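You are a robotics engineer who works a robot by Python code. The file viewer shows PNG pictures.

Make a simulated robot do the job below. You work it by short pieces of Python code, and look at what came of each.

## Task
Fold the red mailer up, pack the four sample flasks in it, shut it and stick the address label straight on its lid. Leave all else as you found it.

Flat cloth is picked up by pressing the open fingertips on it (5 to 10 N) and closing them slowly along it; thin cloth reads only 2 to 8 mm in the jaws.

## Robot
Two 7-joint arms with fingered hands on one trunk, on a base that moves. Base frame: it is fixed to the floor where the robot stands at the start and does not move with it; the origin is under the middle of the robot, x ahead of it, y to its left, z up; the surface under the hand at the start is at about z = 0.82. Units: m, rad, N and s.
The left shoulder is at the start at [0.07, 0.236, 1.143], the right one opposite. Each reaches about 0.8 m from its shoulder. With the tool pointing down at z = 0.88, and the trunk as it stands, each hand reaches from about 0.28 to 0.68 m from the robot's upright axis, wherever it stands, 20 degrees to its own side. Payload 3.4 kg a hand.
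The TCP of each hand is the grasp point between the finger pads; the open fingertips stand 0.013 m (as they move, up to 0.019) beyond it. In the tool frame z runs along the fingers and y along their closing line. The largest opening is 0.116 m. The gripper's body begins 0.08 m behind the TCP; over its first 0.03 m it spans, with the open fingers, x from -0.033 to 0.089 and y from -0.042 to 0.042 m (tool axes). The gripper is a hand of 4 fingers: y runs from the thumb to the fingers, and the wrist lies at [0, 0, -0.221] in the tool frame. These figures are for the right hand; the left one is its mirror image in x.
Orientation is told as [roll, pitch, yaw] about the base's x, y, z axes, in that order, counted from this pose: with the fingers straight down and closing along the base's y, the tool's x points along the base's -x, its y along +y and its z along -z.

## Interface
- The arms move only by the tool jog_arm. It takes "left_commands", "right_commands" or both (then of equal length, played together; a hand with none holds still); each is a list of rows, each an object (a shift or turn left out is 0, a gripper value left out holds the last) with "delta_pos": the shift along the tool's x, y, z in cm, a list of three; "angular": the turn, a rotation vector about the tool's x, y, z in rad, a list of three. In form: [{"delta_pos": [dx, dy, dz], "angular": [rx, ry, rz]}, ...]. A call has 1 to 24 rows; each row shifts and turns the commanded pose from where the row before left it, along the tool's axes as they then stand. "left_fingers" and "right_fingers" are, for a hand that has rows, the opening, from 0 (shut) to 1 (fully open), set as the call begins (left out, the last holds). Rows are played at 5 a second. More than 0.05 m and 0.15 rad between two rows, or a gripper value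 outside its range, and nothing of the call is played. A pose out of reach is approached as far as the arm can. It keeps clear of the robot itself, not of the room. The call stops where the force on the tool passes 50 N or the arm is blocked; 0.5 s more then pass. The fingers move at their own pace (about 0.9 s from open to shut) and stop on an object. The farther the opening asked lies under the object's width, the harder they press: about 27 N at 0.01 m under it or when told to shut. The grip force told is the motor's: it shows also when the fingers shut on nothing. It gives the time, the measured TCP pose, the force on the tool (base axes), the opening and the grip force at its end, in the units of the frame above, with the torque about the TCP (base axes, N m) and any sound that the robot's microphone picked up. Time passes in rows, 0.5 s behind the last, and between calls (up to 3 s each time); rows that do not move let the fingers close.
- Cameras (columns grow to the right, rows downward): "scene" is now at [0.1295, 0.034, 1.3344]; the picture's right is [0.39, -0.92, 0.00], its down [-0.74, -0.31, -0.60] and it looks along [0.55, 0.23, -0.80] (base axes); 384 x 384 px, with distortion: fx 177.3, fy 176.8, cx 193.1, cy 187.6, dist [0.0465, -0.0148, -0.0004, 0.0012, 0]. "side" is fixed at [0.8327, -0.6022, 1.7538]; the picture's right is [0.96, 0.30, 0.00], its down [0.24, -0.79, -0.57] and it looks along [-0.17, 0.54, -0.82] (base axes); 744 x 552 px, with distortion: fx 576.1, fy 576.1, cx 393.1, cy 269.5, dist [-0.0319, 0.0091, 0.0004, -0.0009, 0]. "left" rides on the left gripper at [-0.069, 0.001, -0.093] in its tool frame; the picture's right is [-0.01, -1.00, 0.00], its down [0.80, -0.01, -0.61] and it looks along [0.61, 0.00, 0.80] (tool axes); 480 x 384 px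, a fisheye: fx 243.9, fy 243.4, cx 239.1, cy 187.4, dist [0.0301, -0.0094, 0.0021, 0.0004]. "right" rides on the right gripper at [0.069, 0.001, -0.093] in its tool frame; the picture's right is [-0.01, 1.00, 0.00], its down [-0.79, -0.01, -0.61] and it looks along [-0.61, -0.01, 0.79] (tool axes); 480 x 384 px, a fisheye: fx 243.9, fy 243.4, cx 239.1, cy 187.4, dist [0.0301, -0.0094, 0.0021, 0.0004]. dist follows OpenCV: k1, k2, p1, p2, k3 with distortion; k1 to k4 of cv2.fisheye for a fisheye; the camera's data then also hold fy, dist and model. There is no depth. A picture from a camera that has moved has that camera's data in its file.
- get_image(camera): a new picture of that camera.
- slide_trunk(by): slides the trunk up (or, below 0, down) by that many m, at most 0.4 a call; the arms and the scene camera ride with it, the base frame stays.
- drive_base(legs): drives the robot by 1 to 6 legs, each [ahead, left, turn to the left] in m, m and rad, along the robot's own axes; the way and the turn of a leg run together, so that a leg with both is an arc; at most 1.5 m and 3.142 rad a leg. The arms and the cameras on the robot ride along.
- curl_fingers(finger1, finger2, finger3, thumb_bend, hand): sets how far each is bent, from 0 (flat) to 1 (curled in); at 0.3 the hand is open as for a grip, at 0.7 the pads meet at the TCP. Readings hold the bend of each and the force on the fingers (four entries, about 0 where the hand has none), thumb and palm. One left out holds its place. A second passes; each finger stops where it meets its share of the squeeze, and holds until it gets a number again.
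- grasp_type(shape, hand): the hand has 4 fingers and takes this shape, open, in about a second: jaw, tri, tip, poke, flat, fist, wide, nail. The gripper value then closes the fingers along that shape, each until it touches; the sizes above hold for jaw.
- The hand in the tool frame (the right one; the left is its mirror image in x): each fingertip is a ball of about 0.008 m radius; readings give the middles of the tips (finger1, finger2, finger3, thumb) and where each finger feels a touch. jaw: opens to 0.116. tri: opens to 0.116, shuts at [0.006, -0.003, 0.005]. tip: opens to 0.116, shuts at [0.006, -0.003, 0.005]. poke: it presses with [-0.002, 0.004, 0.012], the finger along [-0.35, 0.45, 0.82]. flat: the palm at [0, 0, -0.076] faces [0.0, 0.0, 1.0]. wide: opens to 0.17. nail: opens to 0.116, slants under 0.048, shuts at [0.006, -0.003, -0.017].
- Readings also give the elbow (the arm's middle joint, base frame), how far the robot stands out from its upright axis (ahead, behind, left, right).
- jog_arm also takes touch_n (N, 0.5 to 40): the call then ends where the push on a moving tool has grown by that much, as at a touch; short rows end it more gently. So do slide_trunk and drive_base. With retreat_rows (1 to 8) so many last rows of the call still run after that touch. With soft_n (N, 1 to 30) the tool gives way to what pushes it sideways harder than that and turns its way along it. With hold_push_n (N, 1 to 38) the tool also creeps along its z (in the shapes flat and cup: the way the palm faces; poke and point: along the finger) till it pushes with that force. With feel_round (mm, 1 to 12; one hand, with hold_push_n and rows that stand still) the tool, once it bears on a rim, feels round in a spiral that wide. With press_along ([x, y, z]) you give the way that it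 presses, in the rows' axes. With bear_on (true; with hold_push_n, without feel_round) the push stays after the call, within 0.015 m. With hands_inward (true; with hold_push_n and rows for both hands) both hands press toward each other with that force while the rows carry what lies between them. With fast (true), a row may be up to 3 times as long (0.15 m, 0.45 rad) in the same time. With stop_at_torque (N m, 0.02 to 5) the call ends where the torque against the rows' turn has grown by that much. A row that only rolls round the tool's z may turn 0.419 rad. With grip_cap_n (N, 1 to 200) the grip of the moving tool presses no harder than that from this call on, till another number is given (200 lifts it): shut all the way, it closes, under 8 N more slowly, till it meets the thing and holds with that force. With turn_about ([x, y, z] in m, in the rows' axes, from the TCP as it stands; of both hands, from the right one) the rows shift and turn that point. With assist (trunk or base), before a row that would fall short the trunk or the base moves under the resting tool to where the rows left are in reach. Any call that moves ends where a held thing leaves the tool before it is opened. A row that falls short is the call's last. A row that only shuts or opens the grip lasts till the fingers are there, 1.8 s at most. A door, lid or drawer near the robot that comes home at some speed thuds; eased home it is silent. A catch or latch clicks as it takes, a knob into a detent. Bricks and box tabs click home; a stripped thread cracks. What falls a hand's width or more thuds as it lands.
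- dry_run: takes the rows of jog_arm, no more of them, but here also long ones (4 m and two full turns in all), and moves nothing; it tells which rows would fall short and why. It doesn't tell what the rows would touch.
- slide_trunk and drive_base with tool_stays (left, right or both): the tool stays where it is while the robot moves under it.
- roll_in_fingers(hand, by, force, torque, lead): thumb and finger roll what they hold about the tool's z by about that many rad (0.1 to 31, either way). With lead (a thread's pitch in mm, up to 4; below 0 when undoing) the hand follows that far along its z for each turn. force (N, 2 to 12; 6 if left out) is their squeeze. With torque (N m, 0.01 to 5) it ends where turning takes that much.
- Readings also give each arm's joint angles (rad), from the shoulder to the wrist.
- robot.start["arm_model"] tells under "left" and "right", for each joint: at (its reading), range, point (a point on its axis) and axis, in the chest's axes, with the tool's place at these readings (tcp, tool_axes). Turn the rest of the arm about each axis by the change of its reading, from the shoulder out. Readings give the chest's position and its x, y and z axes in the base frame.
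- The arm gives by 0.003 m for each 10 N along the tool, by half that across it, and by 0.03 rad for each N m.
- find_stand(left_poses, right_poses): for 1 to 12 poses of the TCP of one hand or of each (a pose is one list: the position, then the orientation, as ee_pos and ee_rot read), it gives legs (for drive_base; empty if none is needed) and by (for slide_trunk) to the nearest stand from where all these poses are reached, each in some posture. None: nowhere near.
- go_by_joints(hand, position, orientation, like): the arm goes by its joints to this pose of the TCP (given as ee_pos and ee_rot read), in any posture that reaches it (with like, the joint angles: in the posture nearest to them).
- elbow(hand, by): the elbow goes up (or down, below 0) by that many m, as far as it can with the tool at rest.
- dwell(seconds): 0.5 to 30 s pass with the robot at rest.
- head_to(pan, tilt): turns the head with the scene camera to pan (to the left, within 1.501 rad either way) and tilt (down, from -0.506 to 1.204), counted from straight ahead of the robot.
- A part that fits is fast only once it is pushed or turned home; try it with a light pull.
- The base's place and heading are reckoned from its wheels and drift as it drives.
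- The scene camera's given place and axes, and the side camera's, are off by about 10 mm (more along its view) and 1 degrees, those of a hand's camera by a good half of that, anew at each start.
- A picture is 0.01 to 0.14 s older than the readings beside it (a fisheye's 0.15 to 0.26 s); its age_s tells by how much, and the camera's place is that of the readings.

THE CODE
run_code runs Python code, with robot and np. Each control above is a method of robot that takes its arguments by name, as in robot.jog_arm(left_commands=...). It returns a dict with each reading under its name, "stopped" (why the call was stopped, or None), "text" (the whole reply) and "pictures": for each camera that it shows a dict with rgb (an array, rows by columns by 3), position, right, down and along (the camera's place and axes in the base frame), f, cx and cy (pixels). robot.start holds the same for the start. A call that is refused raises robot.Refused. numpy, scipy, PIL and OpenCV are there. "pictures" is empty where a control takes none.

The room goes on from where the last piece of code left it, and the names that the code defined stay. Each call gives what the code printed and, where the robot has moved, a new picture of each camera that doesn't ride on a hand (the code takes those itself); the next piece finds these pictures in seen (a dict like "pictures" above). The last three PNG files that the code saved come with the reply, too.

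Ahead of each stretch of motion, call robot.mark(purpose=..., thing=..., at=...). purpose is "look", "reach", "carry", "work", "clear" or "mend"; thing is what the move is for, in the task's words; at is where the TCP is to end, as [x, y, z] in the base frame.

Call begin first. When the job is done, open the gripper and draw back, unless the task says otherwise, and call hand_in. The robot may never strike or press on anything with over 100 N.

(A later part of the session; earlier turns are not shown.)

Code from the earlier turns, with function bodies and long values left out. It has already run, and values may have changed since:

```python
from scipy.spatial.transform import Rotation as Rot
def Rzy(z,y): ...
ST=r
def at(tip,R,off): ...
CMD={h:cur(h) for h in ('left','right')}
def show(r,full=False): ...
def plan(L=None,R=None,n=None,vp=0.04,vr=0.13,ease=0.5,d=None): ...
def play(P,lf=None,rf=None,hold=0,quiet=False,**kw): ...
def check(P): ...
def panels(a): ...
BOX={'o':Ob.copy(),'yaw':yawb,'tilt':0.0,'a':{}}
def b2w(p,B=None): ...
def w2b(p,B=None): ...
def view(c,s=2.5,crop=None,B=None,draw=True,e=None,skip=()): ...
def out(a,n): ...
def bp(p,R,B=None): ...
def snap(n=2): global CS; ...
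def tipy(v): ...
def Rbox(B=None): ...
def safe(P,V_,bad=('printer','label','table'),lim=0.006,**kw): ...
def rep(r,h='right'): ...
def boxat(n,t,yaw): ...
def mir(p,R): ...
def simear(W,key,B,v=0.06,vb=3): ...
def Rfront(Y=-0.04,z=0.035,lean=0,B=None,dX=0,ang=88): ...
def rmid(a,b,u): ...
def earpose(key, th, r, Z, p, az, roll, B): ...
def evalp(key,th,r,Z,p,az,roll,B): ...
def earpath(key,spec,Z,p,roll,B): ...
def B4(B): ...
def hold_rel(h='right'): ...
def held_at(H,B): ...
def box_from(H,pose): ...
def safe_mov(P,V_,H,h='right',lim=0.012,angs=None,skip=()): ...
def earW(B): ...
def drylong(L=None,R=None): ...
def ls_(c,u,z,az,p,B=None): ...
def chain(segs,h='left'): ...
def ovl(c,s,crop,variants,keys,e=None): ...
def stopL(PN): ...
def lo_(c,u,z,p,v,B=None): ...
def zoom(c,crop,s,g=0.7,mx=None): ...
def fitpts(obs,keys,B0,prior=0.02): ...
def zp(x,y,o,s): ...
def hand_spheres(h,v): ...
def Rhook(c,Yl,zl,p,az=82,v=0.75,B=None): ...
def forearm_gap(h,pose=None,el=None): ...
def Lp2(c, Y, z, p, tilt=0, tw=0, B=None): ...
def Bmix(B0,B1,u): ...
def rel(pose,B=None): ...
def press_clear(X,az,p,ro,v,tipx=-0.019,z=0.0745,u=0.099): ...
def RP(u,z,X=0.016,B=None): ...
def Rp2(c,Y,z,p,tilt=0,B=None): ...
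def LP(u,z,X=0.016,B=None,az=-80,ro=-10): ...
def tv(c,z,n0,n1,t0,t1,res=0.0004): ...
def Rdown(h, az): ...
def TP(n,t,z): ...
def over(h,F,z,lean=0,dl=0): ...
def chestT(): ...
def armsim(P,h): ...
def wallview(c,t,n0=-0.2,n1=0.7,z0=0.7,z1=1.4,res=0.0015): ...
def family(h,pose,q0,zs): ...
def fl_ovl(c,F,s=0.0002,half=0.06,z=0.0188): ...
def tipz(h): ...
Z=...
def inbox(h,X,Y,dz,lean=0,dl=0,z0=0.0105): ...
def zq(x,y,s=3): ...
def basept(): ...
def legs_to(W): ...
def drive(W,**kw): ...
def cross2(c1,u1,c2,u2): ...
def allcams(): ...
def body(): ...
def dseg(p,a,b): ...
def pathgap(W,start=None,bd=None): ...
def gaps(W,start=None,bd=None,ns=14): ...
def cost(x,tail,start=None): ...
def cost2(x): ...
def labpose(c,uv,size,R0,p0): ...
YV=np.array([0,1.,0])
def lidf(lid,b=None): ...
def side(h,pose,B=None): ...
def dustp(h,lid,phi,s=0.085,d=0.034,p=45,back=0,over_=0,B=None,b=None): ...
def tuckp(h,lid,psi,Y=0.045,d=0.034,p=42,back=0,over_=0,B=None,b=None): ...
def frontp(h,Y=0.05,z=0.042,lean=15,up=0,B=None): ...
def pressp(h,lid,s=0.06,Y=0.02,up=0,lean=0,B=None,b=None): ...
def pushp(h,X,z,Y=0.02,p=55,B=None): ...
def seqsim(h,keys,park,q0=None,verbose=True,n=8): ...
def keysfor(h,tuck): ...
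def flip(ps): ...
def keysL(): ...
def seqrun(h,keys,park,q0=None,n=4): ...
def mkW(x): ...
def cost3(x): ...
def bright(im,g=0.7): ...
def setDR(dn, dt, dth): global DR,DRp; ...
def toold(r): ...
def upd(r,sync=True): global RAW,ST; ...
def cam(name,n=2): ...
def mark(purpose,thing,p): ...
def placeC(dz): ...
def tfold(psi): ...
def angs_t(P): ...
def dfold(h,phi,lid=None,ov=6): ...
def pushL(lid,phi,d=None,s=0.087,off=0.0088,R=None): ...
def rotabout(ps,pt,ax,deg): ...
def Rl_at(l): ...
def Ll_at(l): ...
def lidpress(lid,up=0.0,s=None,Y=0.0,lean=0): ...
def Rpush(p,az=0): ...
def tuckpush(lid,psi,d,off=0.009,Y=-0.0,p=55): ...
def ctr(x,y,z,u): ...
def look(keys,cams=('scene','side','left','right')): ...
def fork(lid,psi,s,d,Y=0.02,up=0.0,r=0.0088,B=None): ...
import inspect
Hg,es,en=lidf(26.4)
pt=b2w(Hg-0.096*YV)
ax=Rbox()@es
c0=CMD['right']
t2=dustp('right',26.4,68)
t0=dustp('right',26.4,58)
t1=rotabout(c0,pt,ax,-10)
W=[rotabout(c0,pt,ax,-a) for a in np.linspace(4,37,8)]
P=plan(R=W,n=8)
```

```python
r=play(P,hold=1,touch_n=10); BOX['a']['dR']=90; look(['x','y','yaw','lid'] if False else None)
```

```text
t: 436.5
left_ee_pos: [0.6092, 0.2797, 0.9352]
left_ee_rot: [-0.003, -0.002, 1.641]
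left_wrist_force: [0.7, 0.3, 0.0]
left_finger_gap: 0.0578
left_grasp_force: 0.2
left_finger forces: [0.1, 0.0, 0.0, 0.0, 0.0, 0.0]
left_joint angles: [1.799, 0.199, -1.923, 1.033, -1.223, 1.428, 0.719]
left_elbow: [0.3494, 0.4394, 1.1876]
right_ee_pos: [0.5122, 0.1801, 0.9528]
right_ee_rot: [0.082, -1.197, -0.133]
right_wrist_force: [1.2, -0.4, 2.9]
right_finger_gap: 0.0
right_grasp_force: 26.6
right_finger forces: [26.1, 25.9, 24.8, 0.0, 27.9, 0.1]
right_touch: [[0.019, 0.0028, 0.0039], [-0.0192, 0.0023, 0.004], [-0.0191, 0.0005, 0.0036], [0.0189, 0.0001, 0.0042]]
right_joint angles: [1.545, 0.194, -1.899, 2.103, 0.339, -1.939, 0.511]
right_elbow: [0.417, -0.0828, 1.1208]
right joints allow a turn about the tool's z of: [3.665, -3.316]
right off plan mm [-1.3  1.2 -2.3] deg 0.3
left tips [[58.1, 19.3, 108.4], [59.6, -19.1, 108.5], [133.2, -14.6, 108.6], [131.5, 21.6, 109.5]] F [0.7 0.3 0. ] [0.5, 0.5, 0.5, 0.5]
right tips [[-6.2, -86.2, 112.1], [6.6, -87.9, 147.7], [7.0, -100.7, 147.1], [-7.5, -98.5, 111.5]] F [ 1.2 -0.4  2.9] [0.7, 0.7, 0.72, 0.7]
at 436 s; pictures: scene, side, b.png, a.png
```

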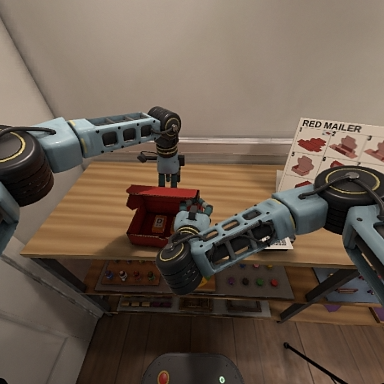

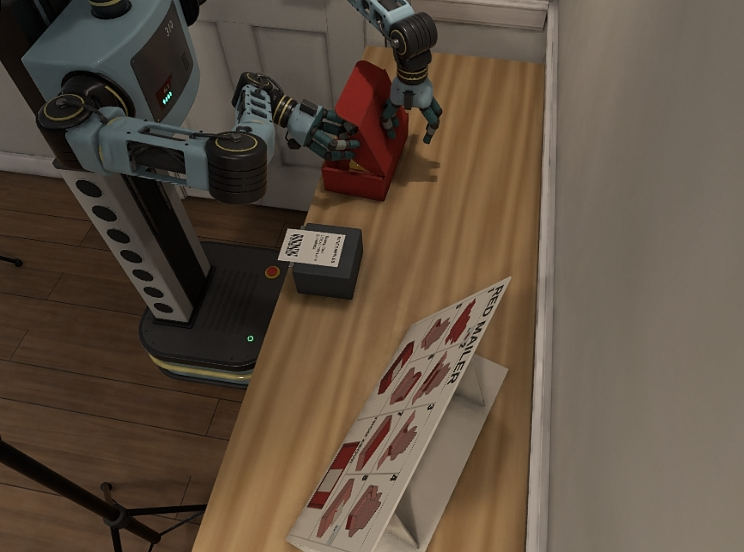

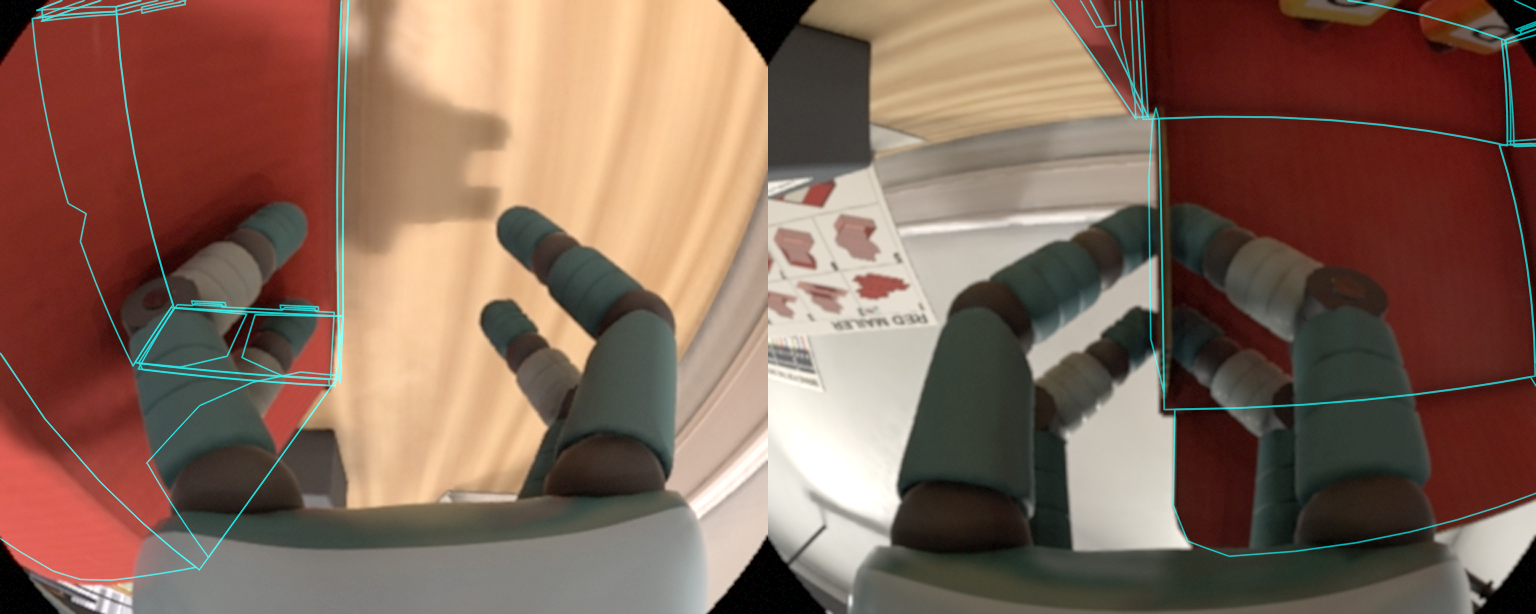

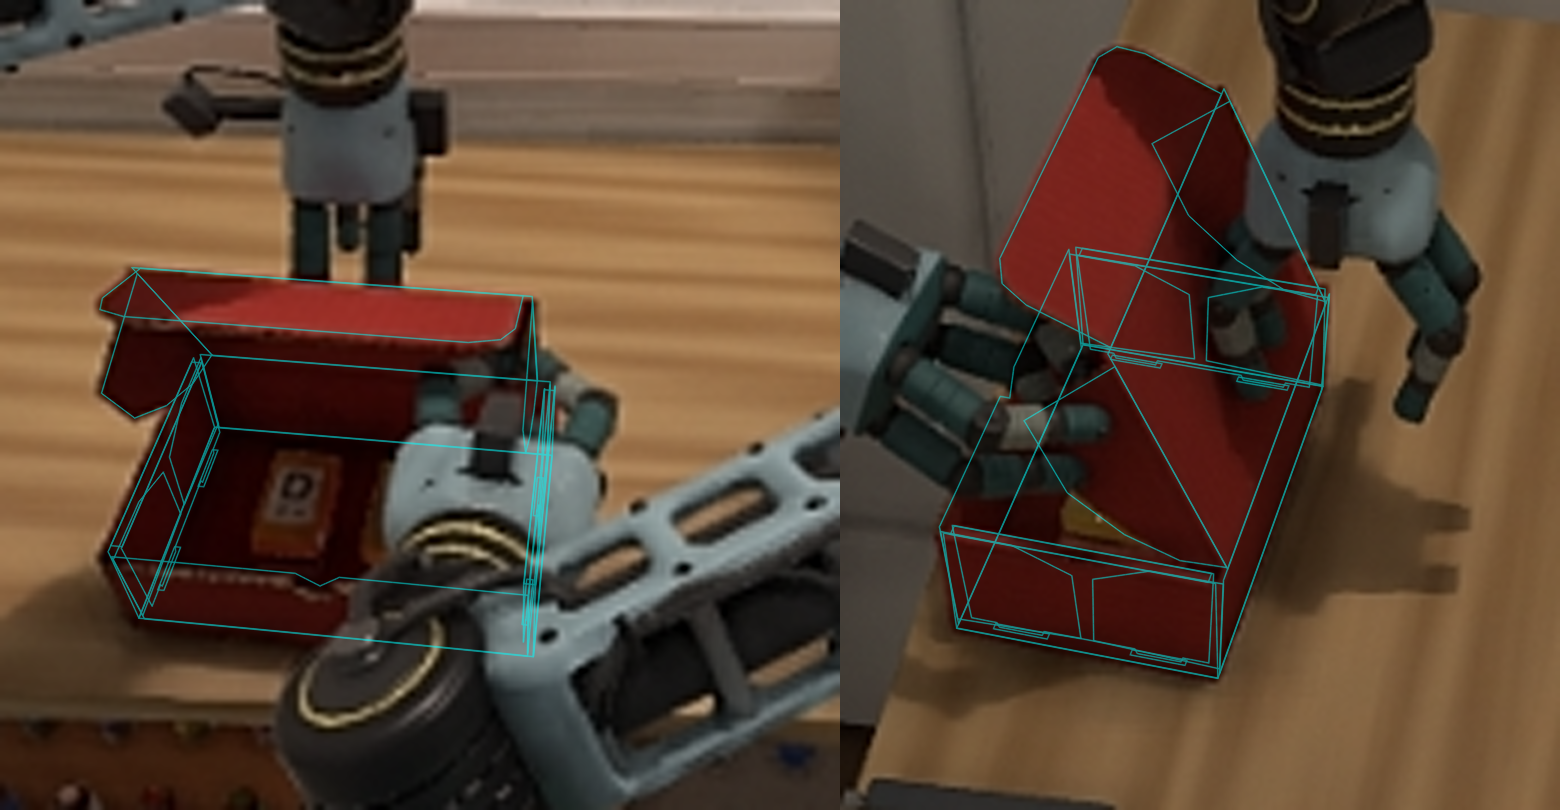

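```python
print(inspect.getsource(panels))
def minphi(lid,wy=0.1007,wz=0.0667):
    for phi in np.arange(50,95,0.5):
        P_,T=panels(dict(BOX['a'],lid=lid,dL=phi))['dL']
        Q=np.concatenate([np.linspace(P_[i],P_[(i+1)%len(P_)],80) for i in range(len(P_))])
        if not np.any((Q[:,2]<wz)&(Q[:,1]>wy)): return phi
try:
    print([(l,minphi(l)) for l in range(20,50,2)])
except Exception as e: print(e, list(panels(BOX['a']).keys()))
out(np.hstack([bright(view(CS['scene'],10,(120,175,180,250),draw=False)),bright(view(CS['scene'],10,(120,175,180,250)))]),'c.png')
```

```text
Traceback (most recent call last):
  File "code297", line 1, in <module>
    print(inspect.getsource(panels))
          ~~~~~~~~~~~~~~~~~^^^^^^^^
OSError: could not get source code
at 436 s; pictures: none, as the robot has not moved
```

```python
PN=panels(BOX['a']); print(list(PN.keys()))
def minphi(lid,key,wy=0.1007,wz=0.0667):
    for phi in np.arange(50,95,0.5):
        P_,T=panels(dict(BOX['a'],lid=lid,dL=phi))[key]
        Q=np.concatenate([np.linspace(P_[i],P_[(i+1)%len(P_)],80) for i in range(len(P_))])
        if not np.any((Q[:,2]<wz)&(Q[:,1]>wy)): return float(phi)
key=[k for k in PN if k.lower().startswith('d') and k.endswith('L')][0]
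print(key,(PN[key][0]*1000).round(1))
print([(l,minphi(l,key)) for l in range(20,50,2)])
out(np.hstack([bright(view(CS['scene'],10,(120,175,180,250),draw=False)),bright(view(CS['scene'],10,(120,175,180,250)))]),'c.png')
```

```text
['base', 'f', 'b', 'efL', 'efR', 'ebL', 'ebR', 'lid', 'tuck', 'dL', 'oL', 'sL', 'iL', 'slot1L', 'slot-1L', 'dR', 'oR', 'sR', 'iR', 'slot1R', 'slot-1R']
dL [[ 68.6  96.2  66.3]
 [ 46.5 100.6  65.4]
 [ 20.6 104.7  75.8]
 [ -5.4 108.1  96.1]
 [-22.9 108.1 135.9]
 [ 20.2  96.2 176.2]]
[(20, 50.0), (22, 50.0), (24, 50.0), (26, 79.0), (28, 80.0), (30, 81.0), (32, 81.5), (34, 82.5), (36, 83.5), (38, 84.0), (40, 84.5), (42, 85.0), (44, 85.0), (46, 85.5), (48, 85.5)]
at 436 s; pictures: c.png
```

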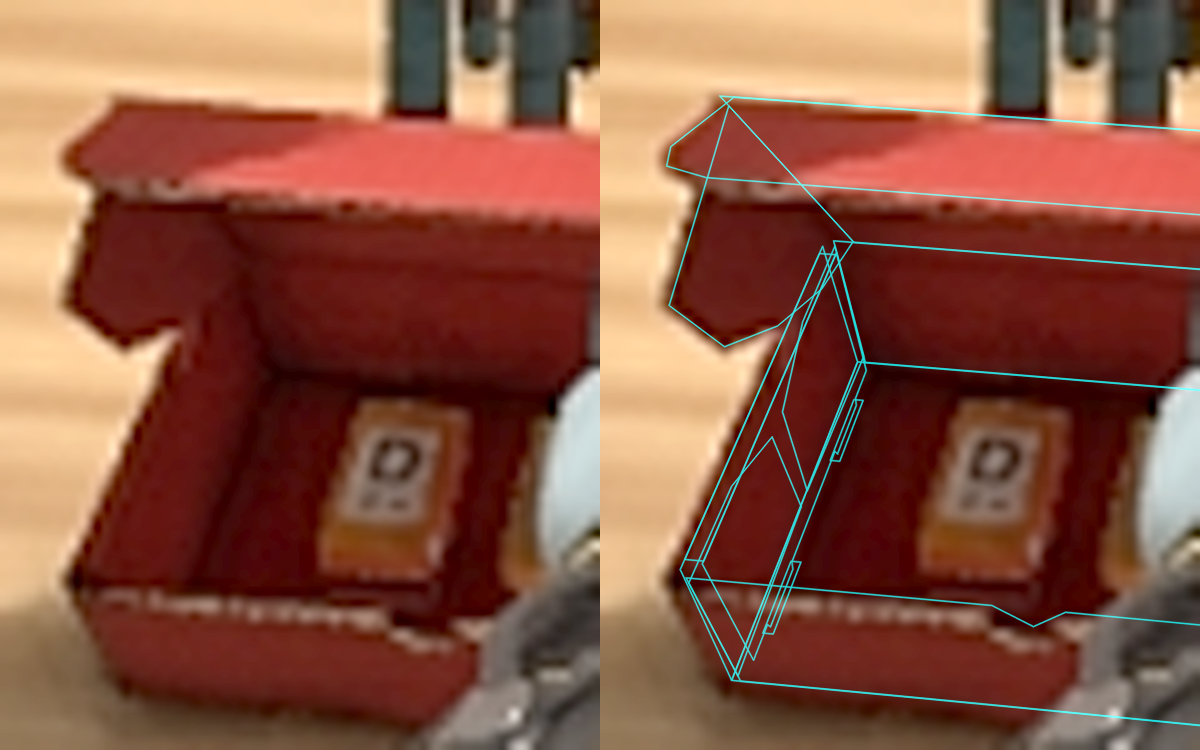

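```python
c1=CMD['right']; Hg,es,en=lidf(26.4); hp=b2w(Hg); hy=Rbox()@YV
def pull(k,back=3.0,tot=17.6):
    q=rotabout(c1,b2w(Hg-0.096*YV),Rbox()@es,back*k); return rotabout(q,hp,hy,-tot*k)
W=[pull(k) for k in np.linspace(0.125,1,8)]
print(w2b(W[-1][0]),w2b(dustp('right',44,90)[0]))
P=plan(R=W,n=8); check(P)
for o in armsim(P,'right'): print(o)
safe(P,{'left':0.5,'right':0.0},angs=[{'lid':26.4+17.6*(i+1)/8,'dR':92} for i in range(8)],skip=('dR',))
```

```text
[-0.01943355 -0.09853501  0.10861808] [-0.01772229 -0.096       0.10706758]
8 rows: every row is in reach
(array([ 1.54,  0.18, -1.92,  2.1 ,  0.31, -1.94,  0.52]), np.float64(0.0), array([ 0.39 , -0.109,  1.12 ]))
(array([ 1.54,  0.17, -1.95,  2.09,  0.27, -1.96,  0.54]), np.float64(0.0), array([ 0.39 , -0.105,  1.118]))
(array([ 1.54,  0.15, -1.99,  2.09,  0.23, -1.98,  0.57]), np.float64(0.0), array([ 0.39 , -0.101,  1.116]))
(array([ 1.53,  0.12, -2.04,  2.08,  0.19, -2.01,  0.6 ]), np.float64(0.0009), array([ 0.39 , -0.094,  1.114]))
(array([ 1.58,  0.07, -2.12,  2.07,  0.21, -2.01,  0.68]), np.float64(0.0093), array([ 0.391, -0.08 ,  1.124]))
(array([ 1.66, -0.02, -2.22,  2.05,  0.29, -2.01,  0.82]), np.float64(0.0103), array([ 0.389, -0.057,  1.144]))
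(array([ 1.74, -0.13, -2.31,  2.04,  0.4 , -2.01,  0.95]), np.float64(0.0039), array([ 0.383, -0.031,  1.164]))
(array([ 1.78, -0.19, -2.36,  2.02,  0.46, -2.01,  1.03]), np.float64(0.0009), array([ 0.378, -0.014,  1.171]))
{'hands': (0.0507, 0, 'f+omid', 'f+omid')}
at 436 s; pictures: scene, side
```

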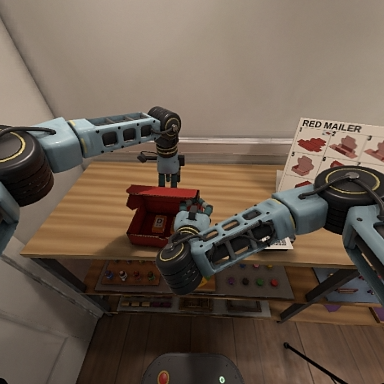

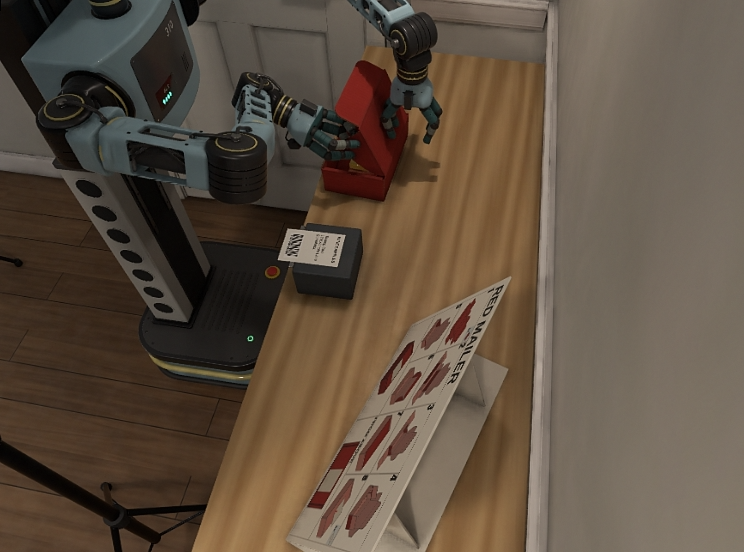

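```python
def pull(k,back=7.0,tot=17.6):
    q=rotabout(c1,b2w(Hg-0.096*YV),Rbox()@es,back*k); return rotabout(q,hp,hy,-tot*k)
W=[pull(k) for k in np.linspace(0.125,1,8)]
P=plan(R=W,n=8); check(P)
for o in armsim(P,'right'): print(o)
print(w2b(W[-1][0]),w2b(dustp('right',44,88)[0]))
```

```text
8 rows: every row is in reach
(array([ 1.55,  0.19, -1.92,  2.1 ,  0.31, -1.94,  0.52]), np.float64(0.0), array([ 0.39 , -0.11 ,  1.121]))
(array([ 1.55,  0.18, -1.96,  2.1 ,  0.27, -1.95,  0.54]), np.float64(0.0), array([ 0.39 , -0.108,  1.12 ]))
(array([ 1.55,  0.16, -2.  ,  2.11,  0.22, -1.97,  0.56]), np.float64(0.0), array([ 0.39 , -0.104,  1.118]))
(array([ 1.54,  0.14, -2.05,  2.1 ,  0.17, -1.99,  0.58]), np.float64(0.0), array([ 0.39 , -0.1  ,  1.116]))
(array([ 1.54,  0.12, -2.1 ,  2.1 ,  0.12, -2.01,  0.6 ]), np.float64(0.0007), array([ 0.39 , -0.094,  1.115]))
(array([ 1.56,  0.09, -2.17,  2.09,  0.11, -2.01,  0.64]), np.float64(0.0097), array([ 0.391, -0.085,  1.118]))
(array([ 1.6 ,  0.03, -2.23,  2.08,  0.14, -2.01,  0.71]), np.float64(0.0163), array([ 0.391, -0.072,  1.127]))
(array([ 1.67, -0.05, -2.31,  2.07,  0.22, -2.01,  0.82]), np.float64(0.0155), array([ 0.389, -0.052,  1.145]))
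[-0.01923175 -0.10116528  0.1087958 ] [-0.01770513 -0.09730997  0.10708269]
at 436 s; pictures: scene, side
```

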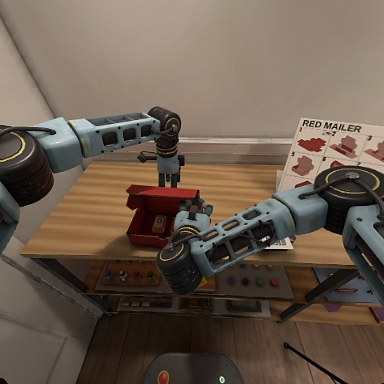

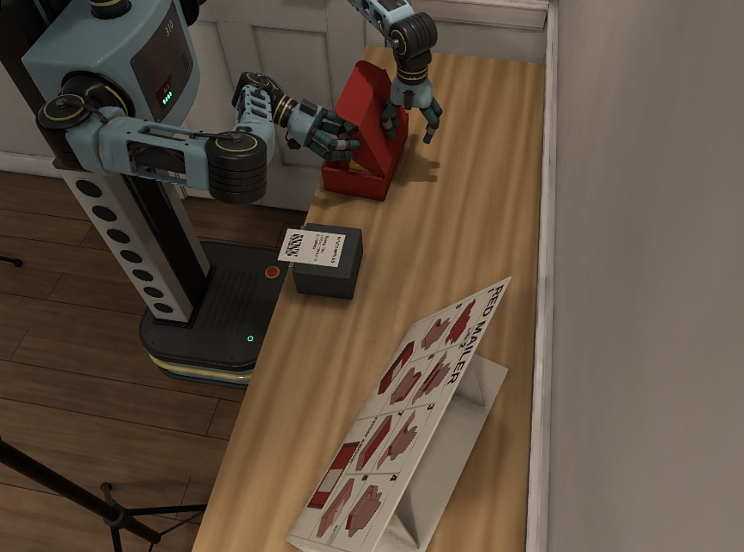

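```python
W=[pull(k,back=4.0) for k in np.linspace(0.125,1,8)]
P=plan(R=W,n=9)
if check(P):
    mark('work','lid of the red mailer',W[-1][0])
    r=play(P,hold=1,touch_n=9); print([l for l in r['text'].split('\n') if 'reach' in l or 'short' in l])
    BOX['a'].update(lid=44,dR=90,dL=85); look(['x','y','yaw','lid','tuck'])
```

```text
9 rows: every row is in reach
t: 438.9
left_ee_pos: [0.608, 0.2816, 0.9356]
left_ee_rot: [-0.003, 0.0, 1.641]
left_wrist_force: [-0.6, 0.7, -0.4]
left_finger_gap: 0.0578
left_grasp_force: 0.1
left_finger forces: [0.0, 0.0, 0.1, 0.0, 0.1, 0.0]
left_joint angles: [1.799, 0.199, -1.923, 1.03, -1.223, 1.428, 0.717]
left_elbow: [0.3494, 0.4394, 1.1876]
right_ee_pos: [0.4957, 0.1763, 0.9284]
right_ee_rot: [0.092, -1.512, -0.079]
right_wrist_force: [-0.6, 0.5, 4.5]
right_finger_gap: 0.0
right_grasp_force: 27.5
right_finger forces: [25.8, 26.5, 24.2, 0.1, 27.4, 0.0]
right_touch: [[0.0189, 0.0028, 0.0036], [-0.0187, 0.0028, 0.004], [-0.0188, 0.0, 0.0039], [0.0195, -0.0004, 0.0041]]
right_joint angles: [1.765, -0.176, -2.363, 2.04, 0.424, -2.019, 1.004]
right_elbow: [0.3946, 0.0101, 1.1708]
right joints allow a turn about the tool's z of: [1.92, -0.873]
right off plan mm [-0.8  0.4 -2.1] deg 0.5
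[]
box n,t [0.5198 0.2374] dz 0.0005 yaw rel -5.2 tilt 0.0 roll 0.0 {'f': 87.5, 'efL': 90.0, 'efR': 90.0, 'b': 87.4, 'lid': 44.6, 'ebR': 90.0, 'tuck': 42.1, 'oR': 90.0, 'sR': 90.0, 'iR': 180.0, 'dL': 85.0, 'oL': 90.0, 'ebL': 90.0, 'sL': 90.0, 'iL': 180.0, 'dR': 90.0}
{'scene': 116, 'side': 114, 'left': 39, 'right': 14} rms 1.13
left tips [[59.6, 20.3, 108.8], [61.6, -18.1, 108.9], [135.1, -12.7, 109.0], [132.9, 23.5, 109.9]] F [-0.6  0.7 -0.4] [0.5, 0.5, 0.5, 0.5]
right tips [[-13.3, -92.2, 87.4], [-12.1, -92.0, 125.2], [-10.6, -104.7, 125.4], [-13.5, -104.5, 87.0]] F [-0.6  0.5  4.5] [0.7, 0.7, 0.72, 0.7]
at 439 s; pictures: scene, side, b.png, a.png
```

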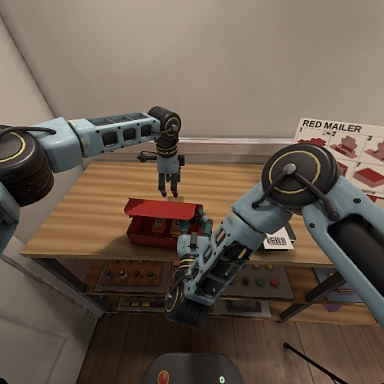

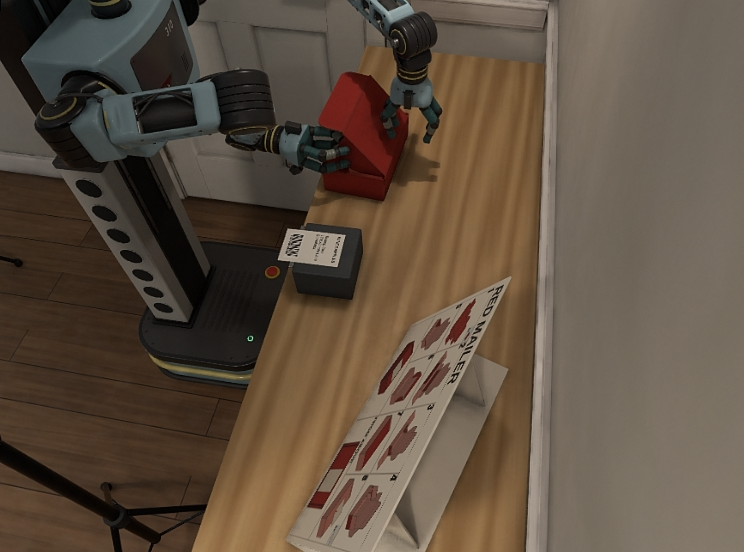

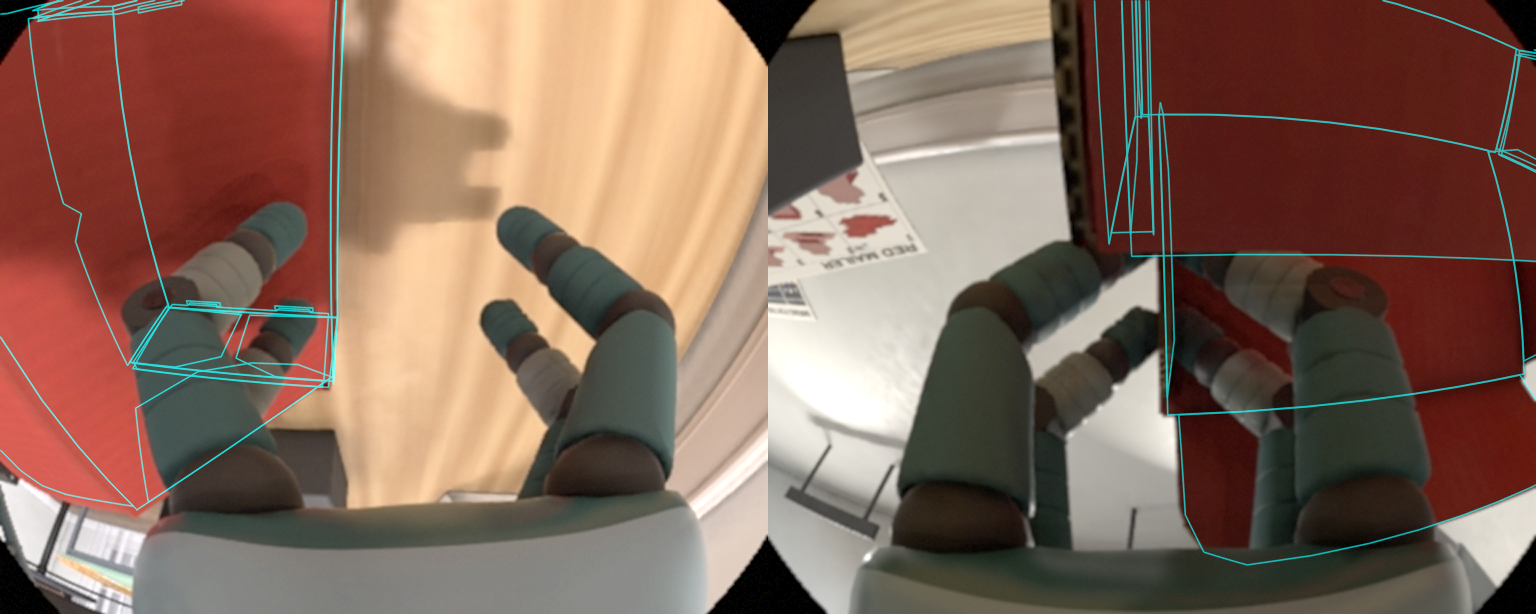

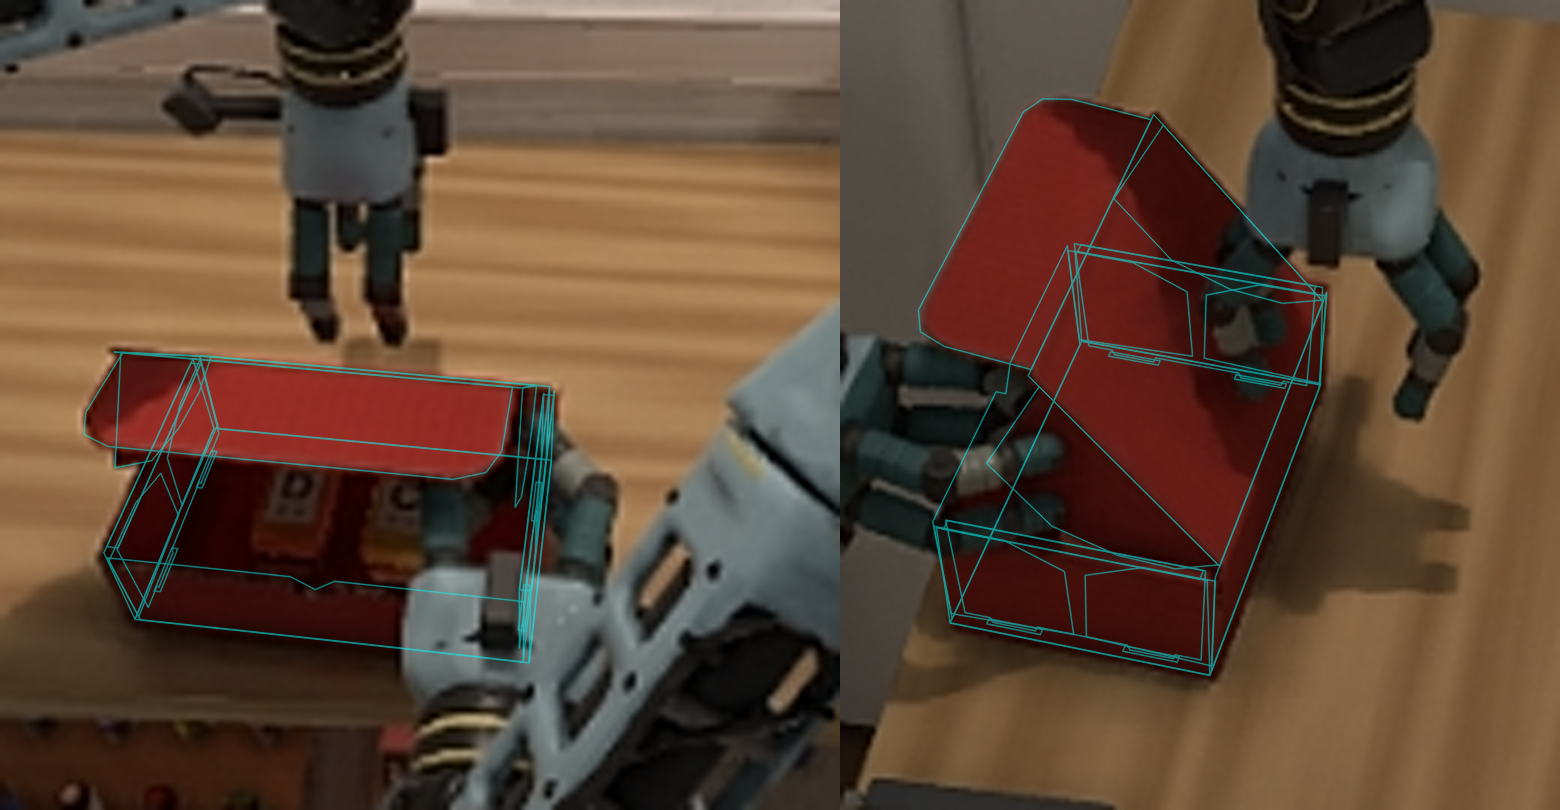

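```python
def tp(ps,v):
    return [ (w2b(ps[0]+ps[1]@np.array([0,sg*tipy(v),0.005]))*1000).round(1).tolist() for sg in(1,-1)]
print('now',tp(CMD['left'],0.5))
for psi,s,d in [(42,0.046,0.044),(55,0.046,0.044),(65,0.046,0.044),(70,0.046,0.044),(65,0.05,0.044),(70,0.05,0.044)]:
    ps,v=fork(44.6,psi,s,d); z=ps[1][:,2]@Rbox()
    print(psi,s,d,'v %.2f'%v,'tilt %.1f'%np.degrees(np.arctan2(-z[0],-z[2])),tp(ps,v))
    drylong({'left':[ps]}) if False else None
print(ST['left_joint angles'],ST['chest position'])
```

```text
now [[61.2, -1.4, 107.9], [135.1, 2.7, 107.9]]
42 0.046 0.044 v 0.94 tilt 33.3 [[-59.5, 20.0, 174.0], [44.7, 20.0, 105.5]]
55 0.046 0.044 v 0.91 tilt 28.9 [[-61.4, 20.0, 164.0], [44.7, 20.0, 105.5]]
65 0.046 0.044 v 0.88 tilt 25.5 [[-61.3, 20.0, 156.2], [44.7, 20.0, 105.5]]
70 0.046 0.044 v 0.86 tilt 23.9 [[-60.7, 20.0, 152.3], [44.7, 20.0, 105.5]]
65 0.05 0.044 v 0.84 tilt 24.8 [[-61.3, 20.0, 156.2], [42.1, 20.0, 108.5]]
70 0.05 0.044 v 0.83 tilt 23.1 [[-60.7, 20.0, 152.3], [42.1, 20.0, 108.5]]
[1.799, 0.199, -1.923, 1.03, -1.223, 1.428, 0.717] [0.025496487956976767, 0.15089239778086214, 1.1371]
at 439 s; pictures: none, as the robot has not moved
```

```python
def ftip(X,z,tilt,v,Y=0.02):
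    a=np.radians(tilt); zz=np.array([-np.sin(a),0,-np.cos(a)]); y=np.array([-np.cos(a),0,np.sin(a)])
    return bp(*at([X,Y,z],Rzy(zz,y),[0,tipy(v),0.005]))
VF=0.87
psF,v=fork(44.6,66,0.046,0.044); print(v)
WA=[ftip(0.036,0.150,5,0.7,Y=0.008)]
WB=[ftip(-0.005,0.184,11,VF,Y=0.016),ftip(-0.045,0.187,17,VF),ftip(-0.0585,0.177,20,VF)]
WC=[psF]
PA=chain([(WA,dict(n=3,ease=0.3))]); 
PALL=chain([(WA,dict(n=3,ease=0.3)),(WB,dict(n=6,ease=0.3)),(WC,dict(n=5))])
check(PALL)
for o in armsim(PALL,'left'): print(o)
vs=[0.7]*3+[VF]*11
print(safe(PALL,{'left':vs,'right':0.0},angs=[{}]*9+[{'tuck':t} for t in (45,50,57,63,66)],skip=('dR',),show=0.01))
```

```text
0.8715651465590628
14 rows: every row is in reach
(array([ 1.8 ,  0.18, -1.91,  0.98, -1.2 ,  1.48,  0.67]), np.float64(0.0), array([0.374, 0.411, 1.191]))
(array([ 1.82,  0.18, -1.9 ,  0.95, -1.17,  1.54,  0.63]), np.float64(0.0), array([0.373, 0.41 , 1.196]))
(array([ 1.83,  0.17, -1.89,  0.93, -1.15,  1.59,  0.6 ]), np.float64(0.0), array([0.373, 0.408, 1.199]))
(array([ 1.85,  0.18, -1.88,  0.94, -1.13,  1.64,  0.6 ]), np.float64(0.0), array([0.371, 0.411, 1.205]))
(array([ 1.87,  0.2 , -1.87,  0.97, -1.1 ,  1.69,  0.61]), np.float64(0.0), array([0.369, 0.417, 1.21 ]))
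(array([ 1.88,  0.24, -1.86,  1.03, -1.08,  1.72,  0.64]), np.float64(0.0), array([0.367, 0.426, 1.212]))
(array([ 1.89,  0.28, -1.86,  1.11, -1.05,  1.74,  0.68]), np.float64(0.0), array([0.365, 0.438, 1.213]))
(array([ 1.88,  0.31, -1.86,  1.17, -1.02,  1.76,  0.71]), np.float64(0.0), array([0.363, 0.446, 1.212]))
(array([ 1.86,  0.32, -1.87,  1.19, -1.01,  1.76,  0.72]), np.float64(0.0), array([0.364, 0.449, 1.206]))
(array([ 1.85,  0.32, -1.87,  1.18, -1.01,  1.76,  0.71]), np.float64(0.0), array([0.365, 0.447, 1.204]))
(array([ 1.84,  0.31, -1.88,  1.16, -1.  ,  1.77,  0.7 ]), np.float64(0.0), array([0.367, 0.445, 1.199]))
(array([ 1.82,  0.29, -1.88,  1.14, -1.  ,  1.78,  0.69]), np.float64(0.0), array([0.369, 0.442, 1.195]))
(array([ 1.8 ,  0.28, -1.89,  1.12, -0.99,  1.78,  0.68]), np.float64(0.0), array([0.37 , 0.439, 1.19 ]))
(array([ 1.79,  0.28, -1.89,  1.11, -0.99,  1.79,  0.68]), np.float64(0.0), array([0.371, 0.437, 1.187]))
{'hands': (0.0477, 13, 'f+otip', 'f+omid'), 'l tuck:f+ctip': (-0.0002, 13), 'l tuck:f+otip': (-0.0002, 13), 'l tuck:f+cmid': (0.0051, 13), 'l tuck:f+omid': (0.0051, 13), 'l lid:f-ctip': (-0.0002, 13), 'l lid:f-otip': (-0.0002, 13), 'l lid:f-cmid': (0.0068, 13), 'l lid:f-omid': (0.0068, 13)}
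True
at 439 s; pictures: scene, side
```

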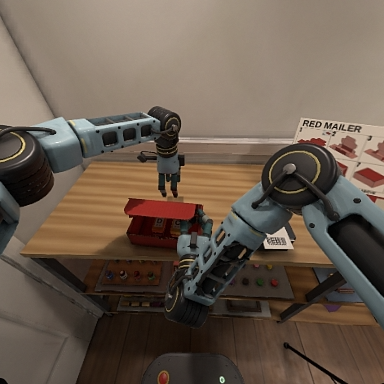

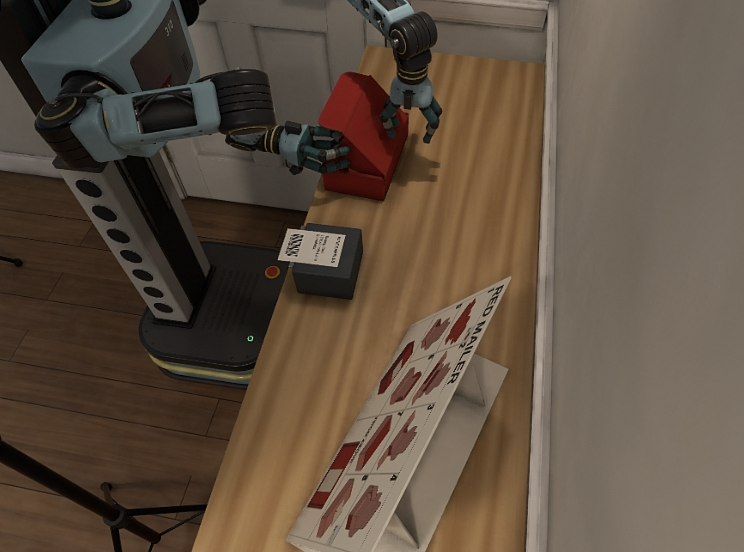

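```python
mark('reach','lid and tuck flap of the red mailer',WB[-1][0])
r=play(plan(L=WA,n=3,ease=0.3),lf=0.7,quiet=True)
r=play(plan(L=WB,n=6,ease=0.3),lf=VF); look(['x','y','yaw','lid','tuck'])
```

```text
t: 442.2
left_ee_pos: [0.5101, 0.2997, 0.9835]
left_ee_rot: [0.343, 0.001, 1.586]
left_wrist_force: [-0.7, -0.2, -0.8]
left_finger_gap: 0.1016
left_grasp_force: 0.0
left_finger forces: [0.0, 0.0, 0.0, 0.0, 0.1, 0.0]
left_joint angles: [1.874, 0.333, -1.881, 1.218, -1.002, 1.738, 0.73]
left_elbow: [0.3326, 0.4759, 1.2101]
right_ee_pos: [0.4959, 0.1763, 0.9284]
right_ee_rot: [0.089, -1.506, -0.078]
right_wrist_force: [-0.6, 0.9, 4.2]
right_finger_gap: 0.0
right_grasp_force: 26.7
right_finger forces: [25.6, 27.0, 24.6, 0.0, 27.7, 0.0]
right_touch: [[0.0188, 0.0023, 0.0038], [-0.0186, 0.0031, 0.0039], [-0.0193, -0.0002, 0.0038], [0.0194, 0.0007, 0.0036]]
right_joint angles: [1.763, -0.176, -2.363, 2.037, 0.426, -2.018, 1.005]
right_elbow: [0.3946, 0.0101, 1.1708]
left joints allow a turn about the tool's z of: [3.84, -2.443]
left off plan mm [ 1.4  2.6 -0. ] deg 0.5
box n,t [0.5194 0.2375] dz 0.0005 yaw rel -5.0 tilt 0.0 roll 0.0 {'f': 87.5, 'efL': 90.0, 'efR': 90.0, 'b': 87.4, 'lid': 44.3, 'ebR': 90.0, 'tuck': 42.3, 'oR': 90.0, 'sR': 90.0, 'iR': 180.0, 'dL': 85.0, 'oL': 90.0, 'ebL': 90.0, 'sL': 90.0, 'iL': 180.0, 'dR': 90.0}
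{'scene': 122, 'side': 81, 'left': 84, 'right': 13} rms 1.22
left tips [[-55.9, 41.7, 176.7], [-56.1, 3.3, 176.5], [52.8, 3.1, 137.5], [52.6, 40.9, 137.3]] F [-0.7 -0.2 -0.8] [0.36, 0.35, 0.35, 0.35]
right tips [[-13.1, -92.2, 87.4], [-11.6, -92.0, 125.2], [-10.3, -104.7, 125.4], [-13.3, -104.5, 87.0]] F [-0.6  0.9  4.2] [0.7, 0.7, 0.72, 0.7]
at 442 s; pictures: scene, side, b.png, a.png
```

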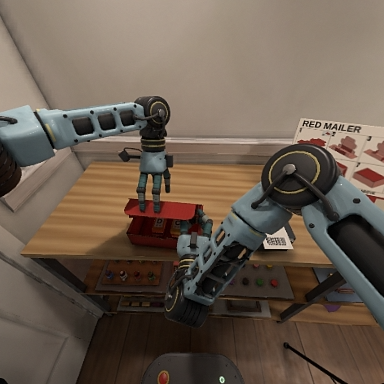

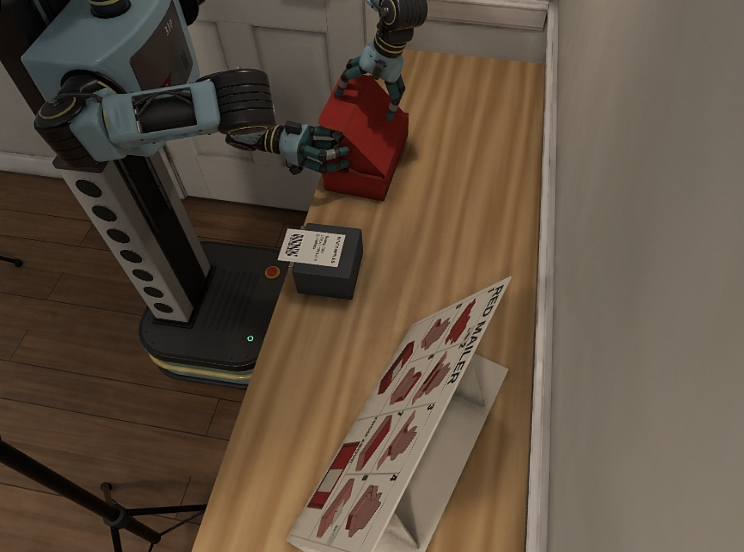

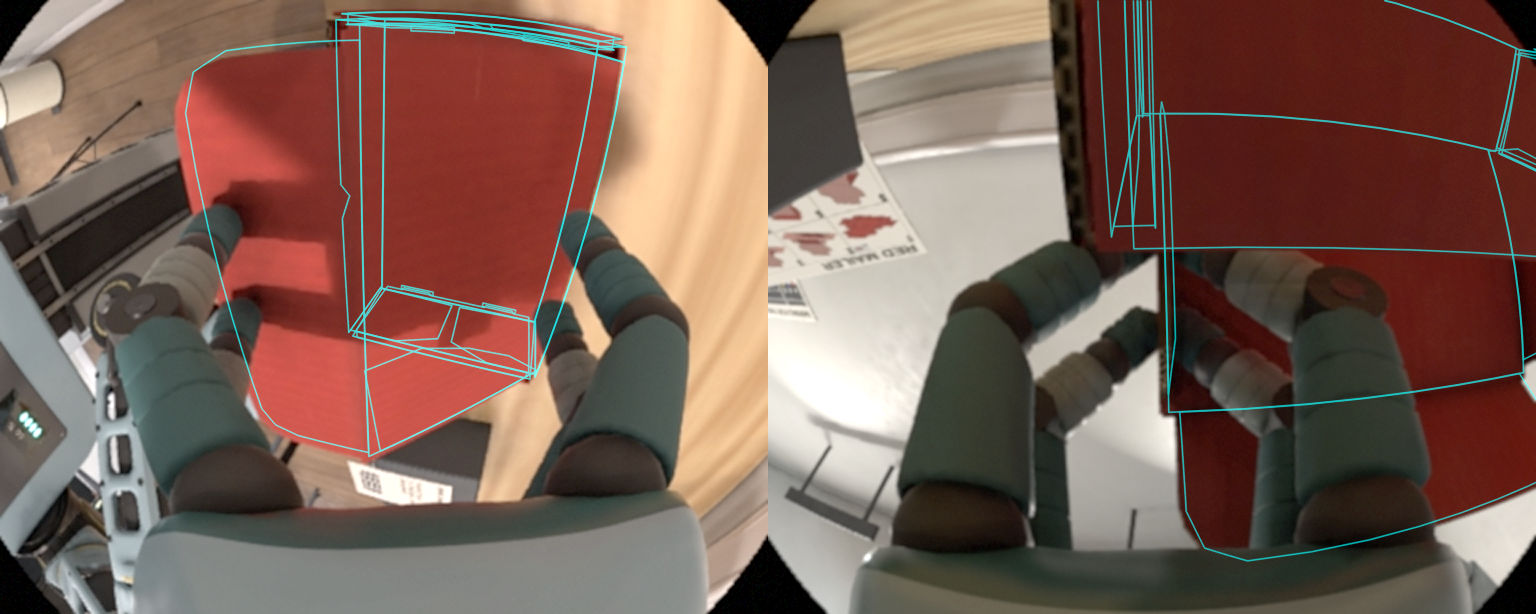

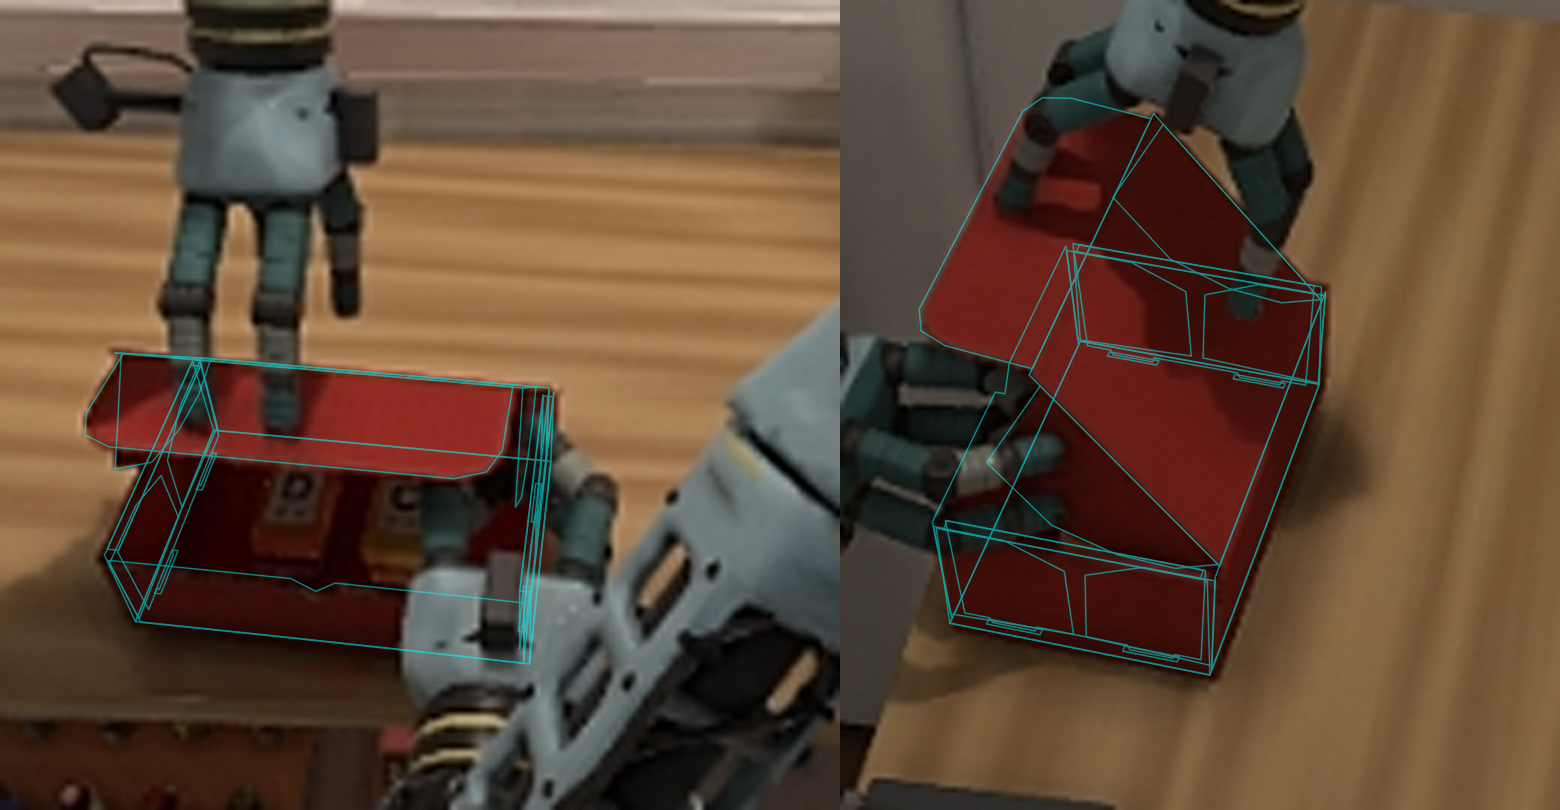

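```python
out(np.hstack([bright(view(CS['left'],2.2,(60,0,420,320),draw=False)),bright(view(CS['left'],2.2,(60,0,420,320),skip=('base','f','efL','efR','ebL','ebR','oL','sL','iL','oR','sR','iR','dL','dR','slot1L','slot-1L','slot1R','slot-1R')))]),'c.png')
print(w2b(CS['left']['position']))
```

```text
[0.02507686 0.09166843 0.2590342 ]
at 442 s; pictures: c.png
```

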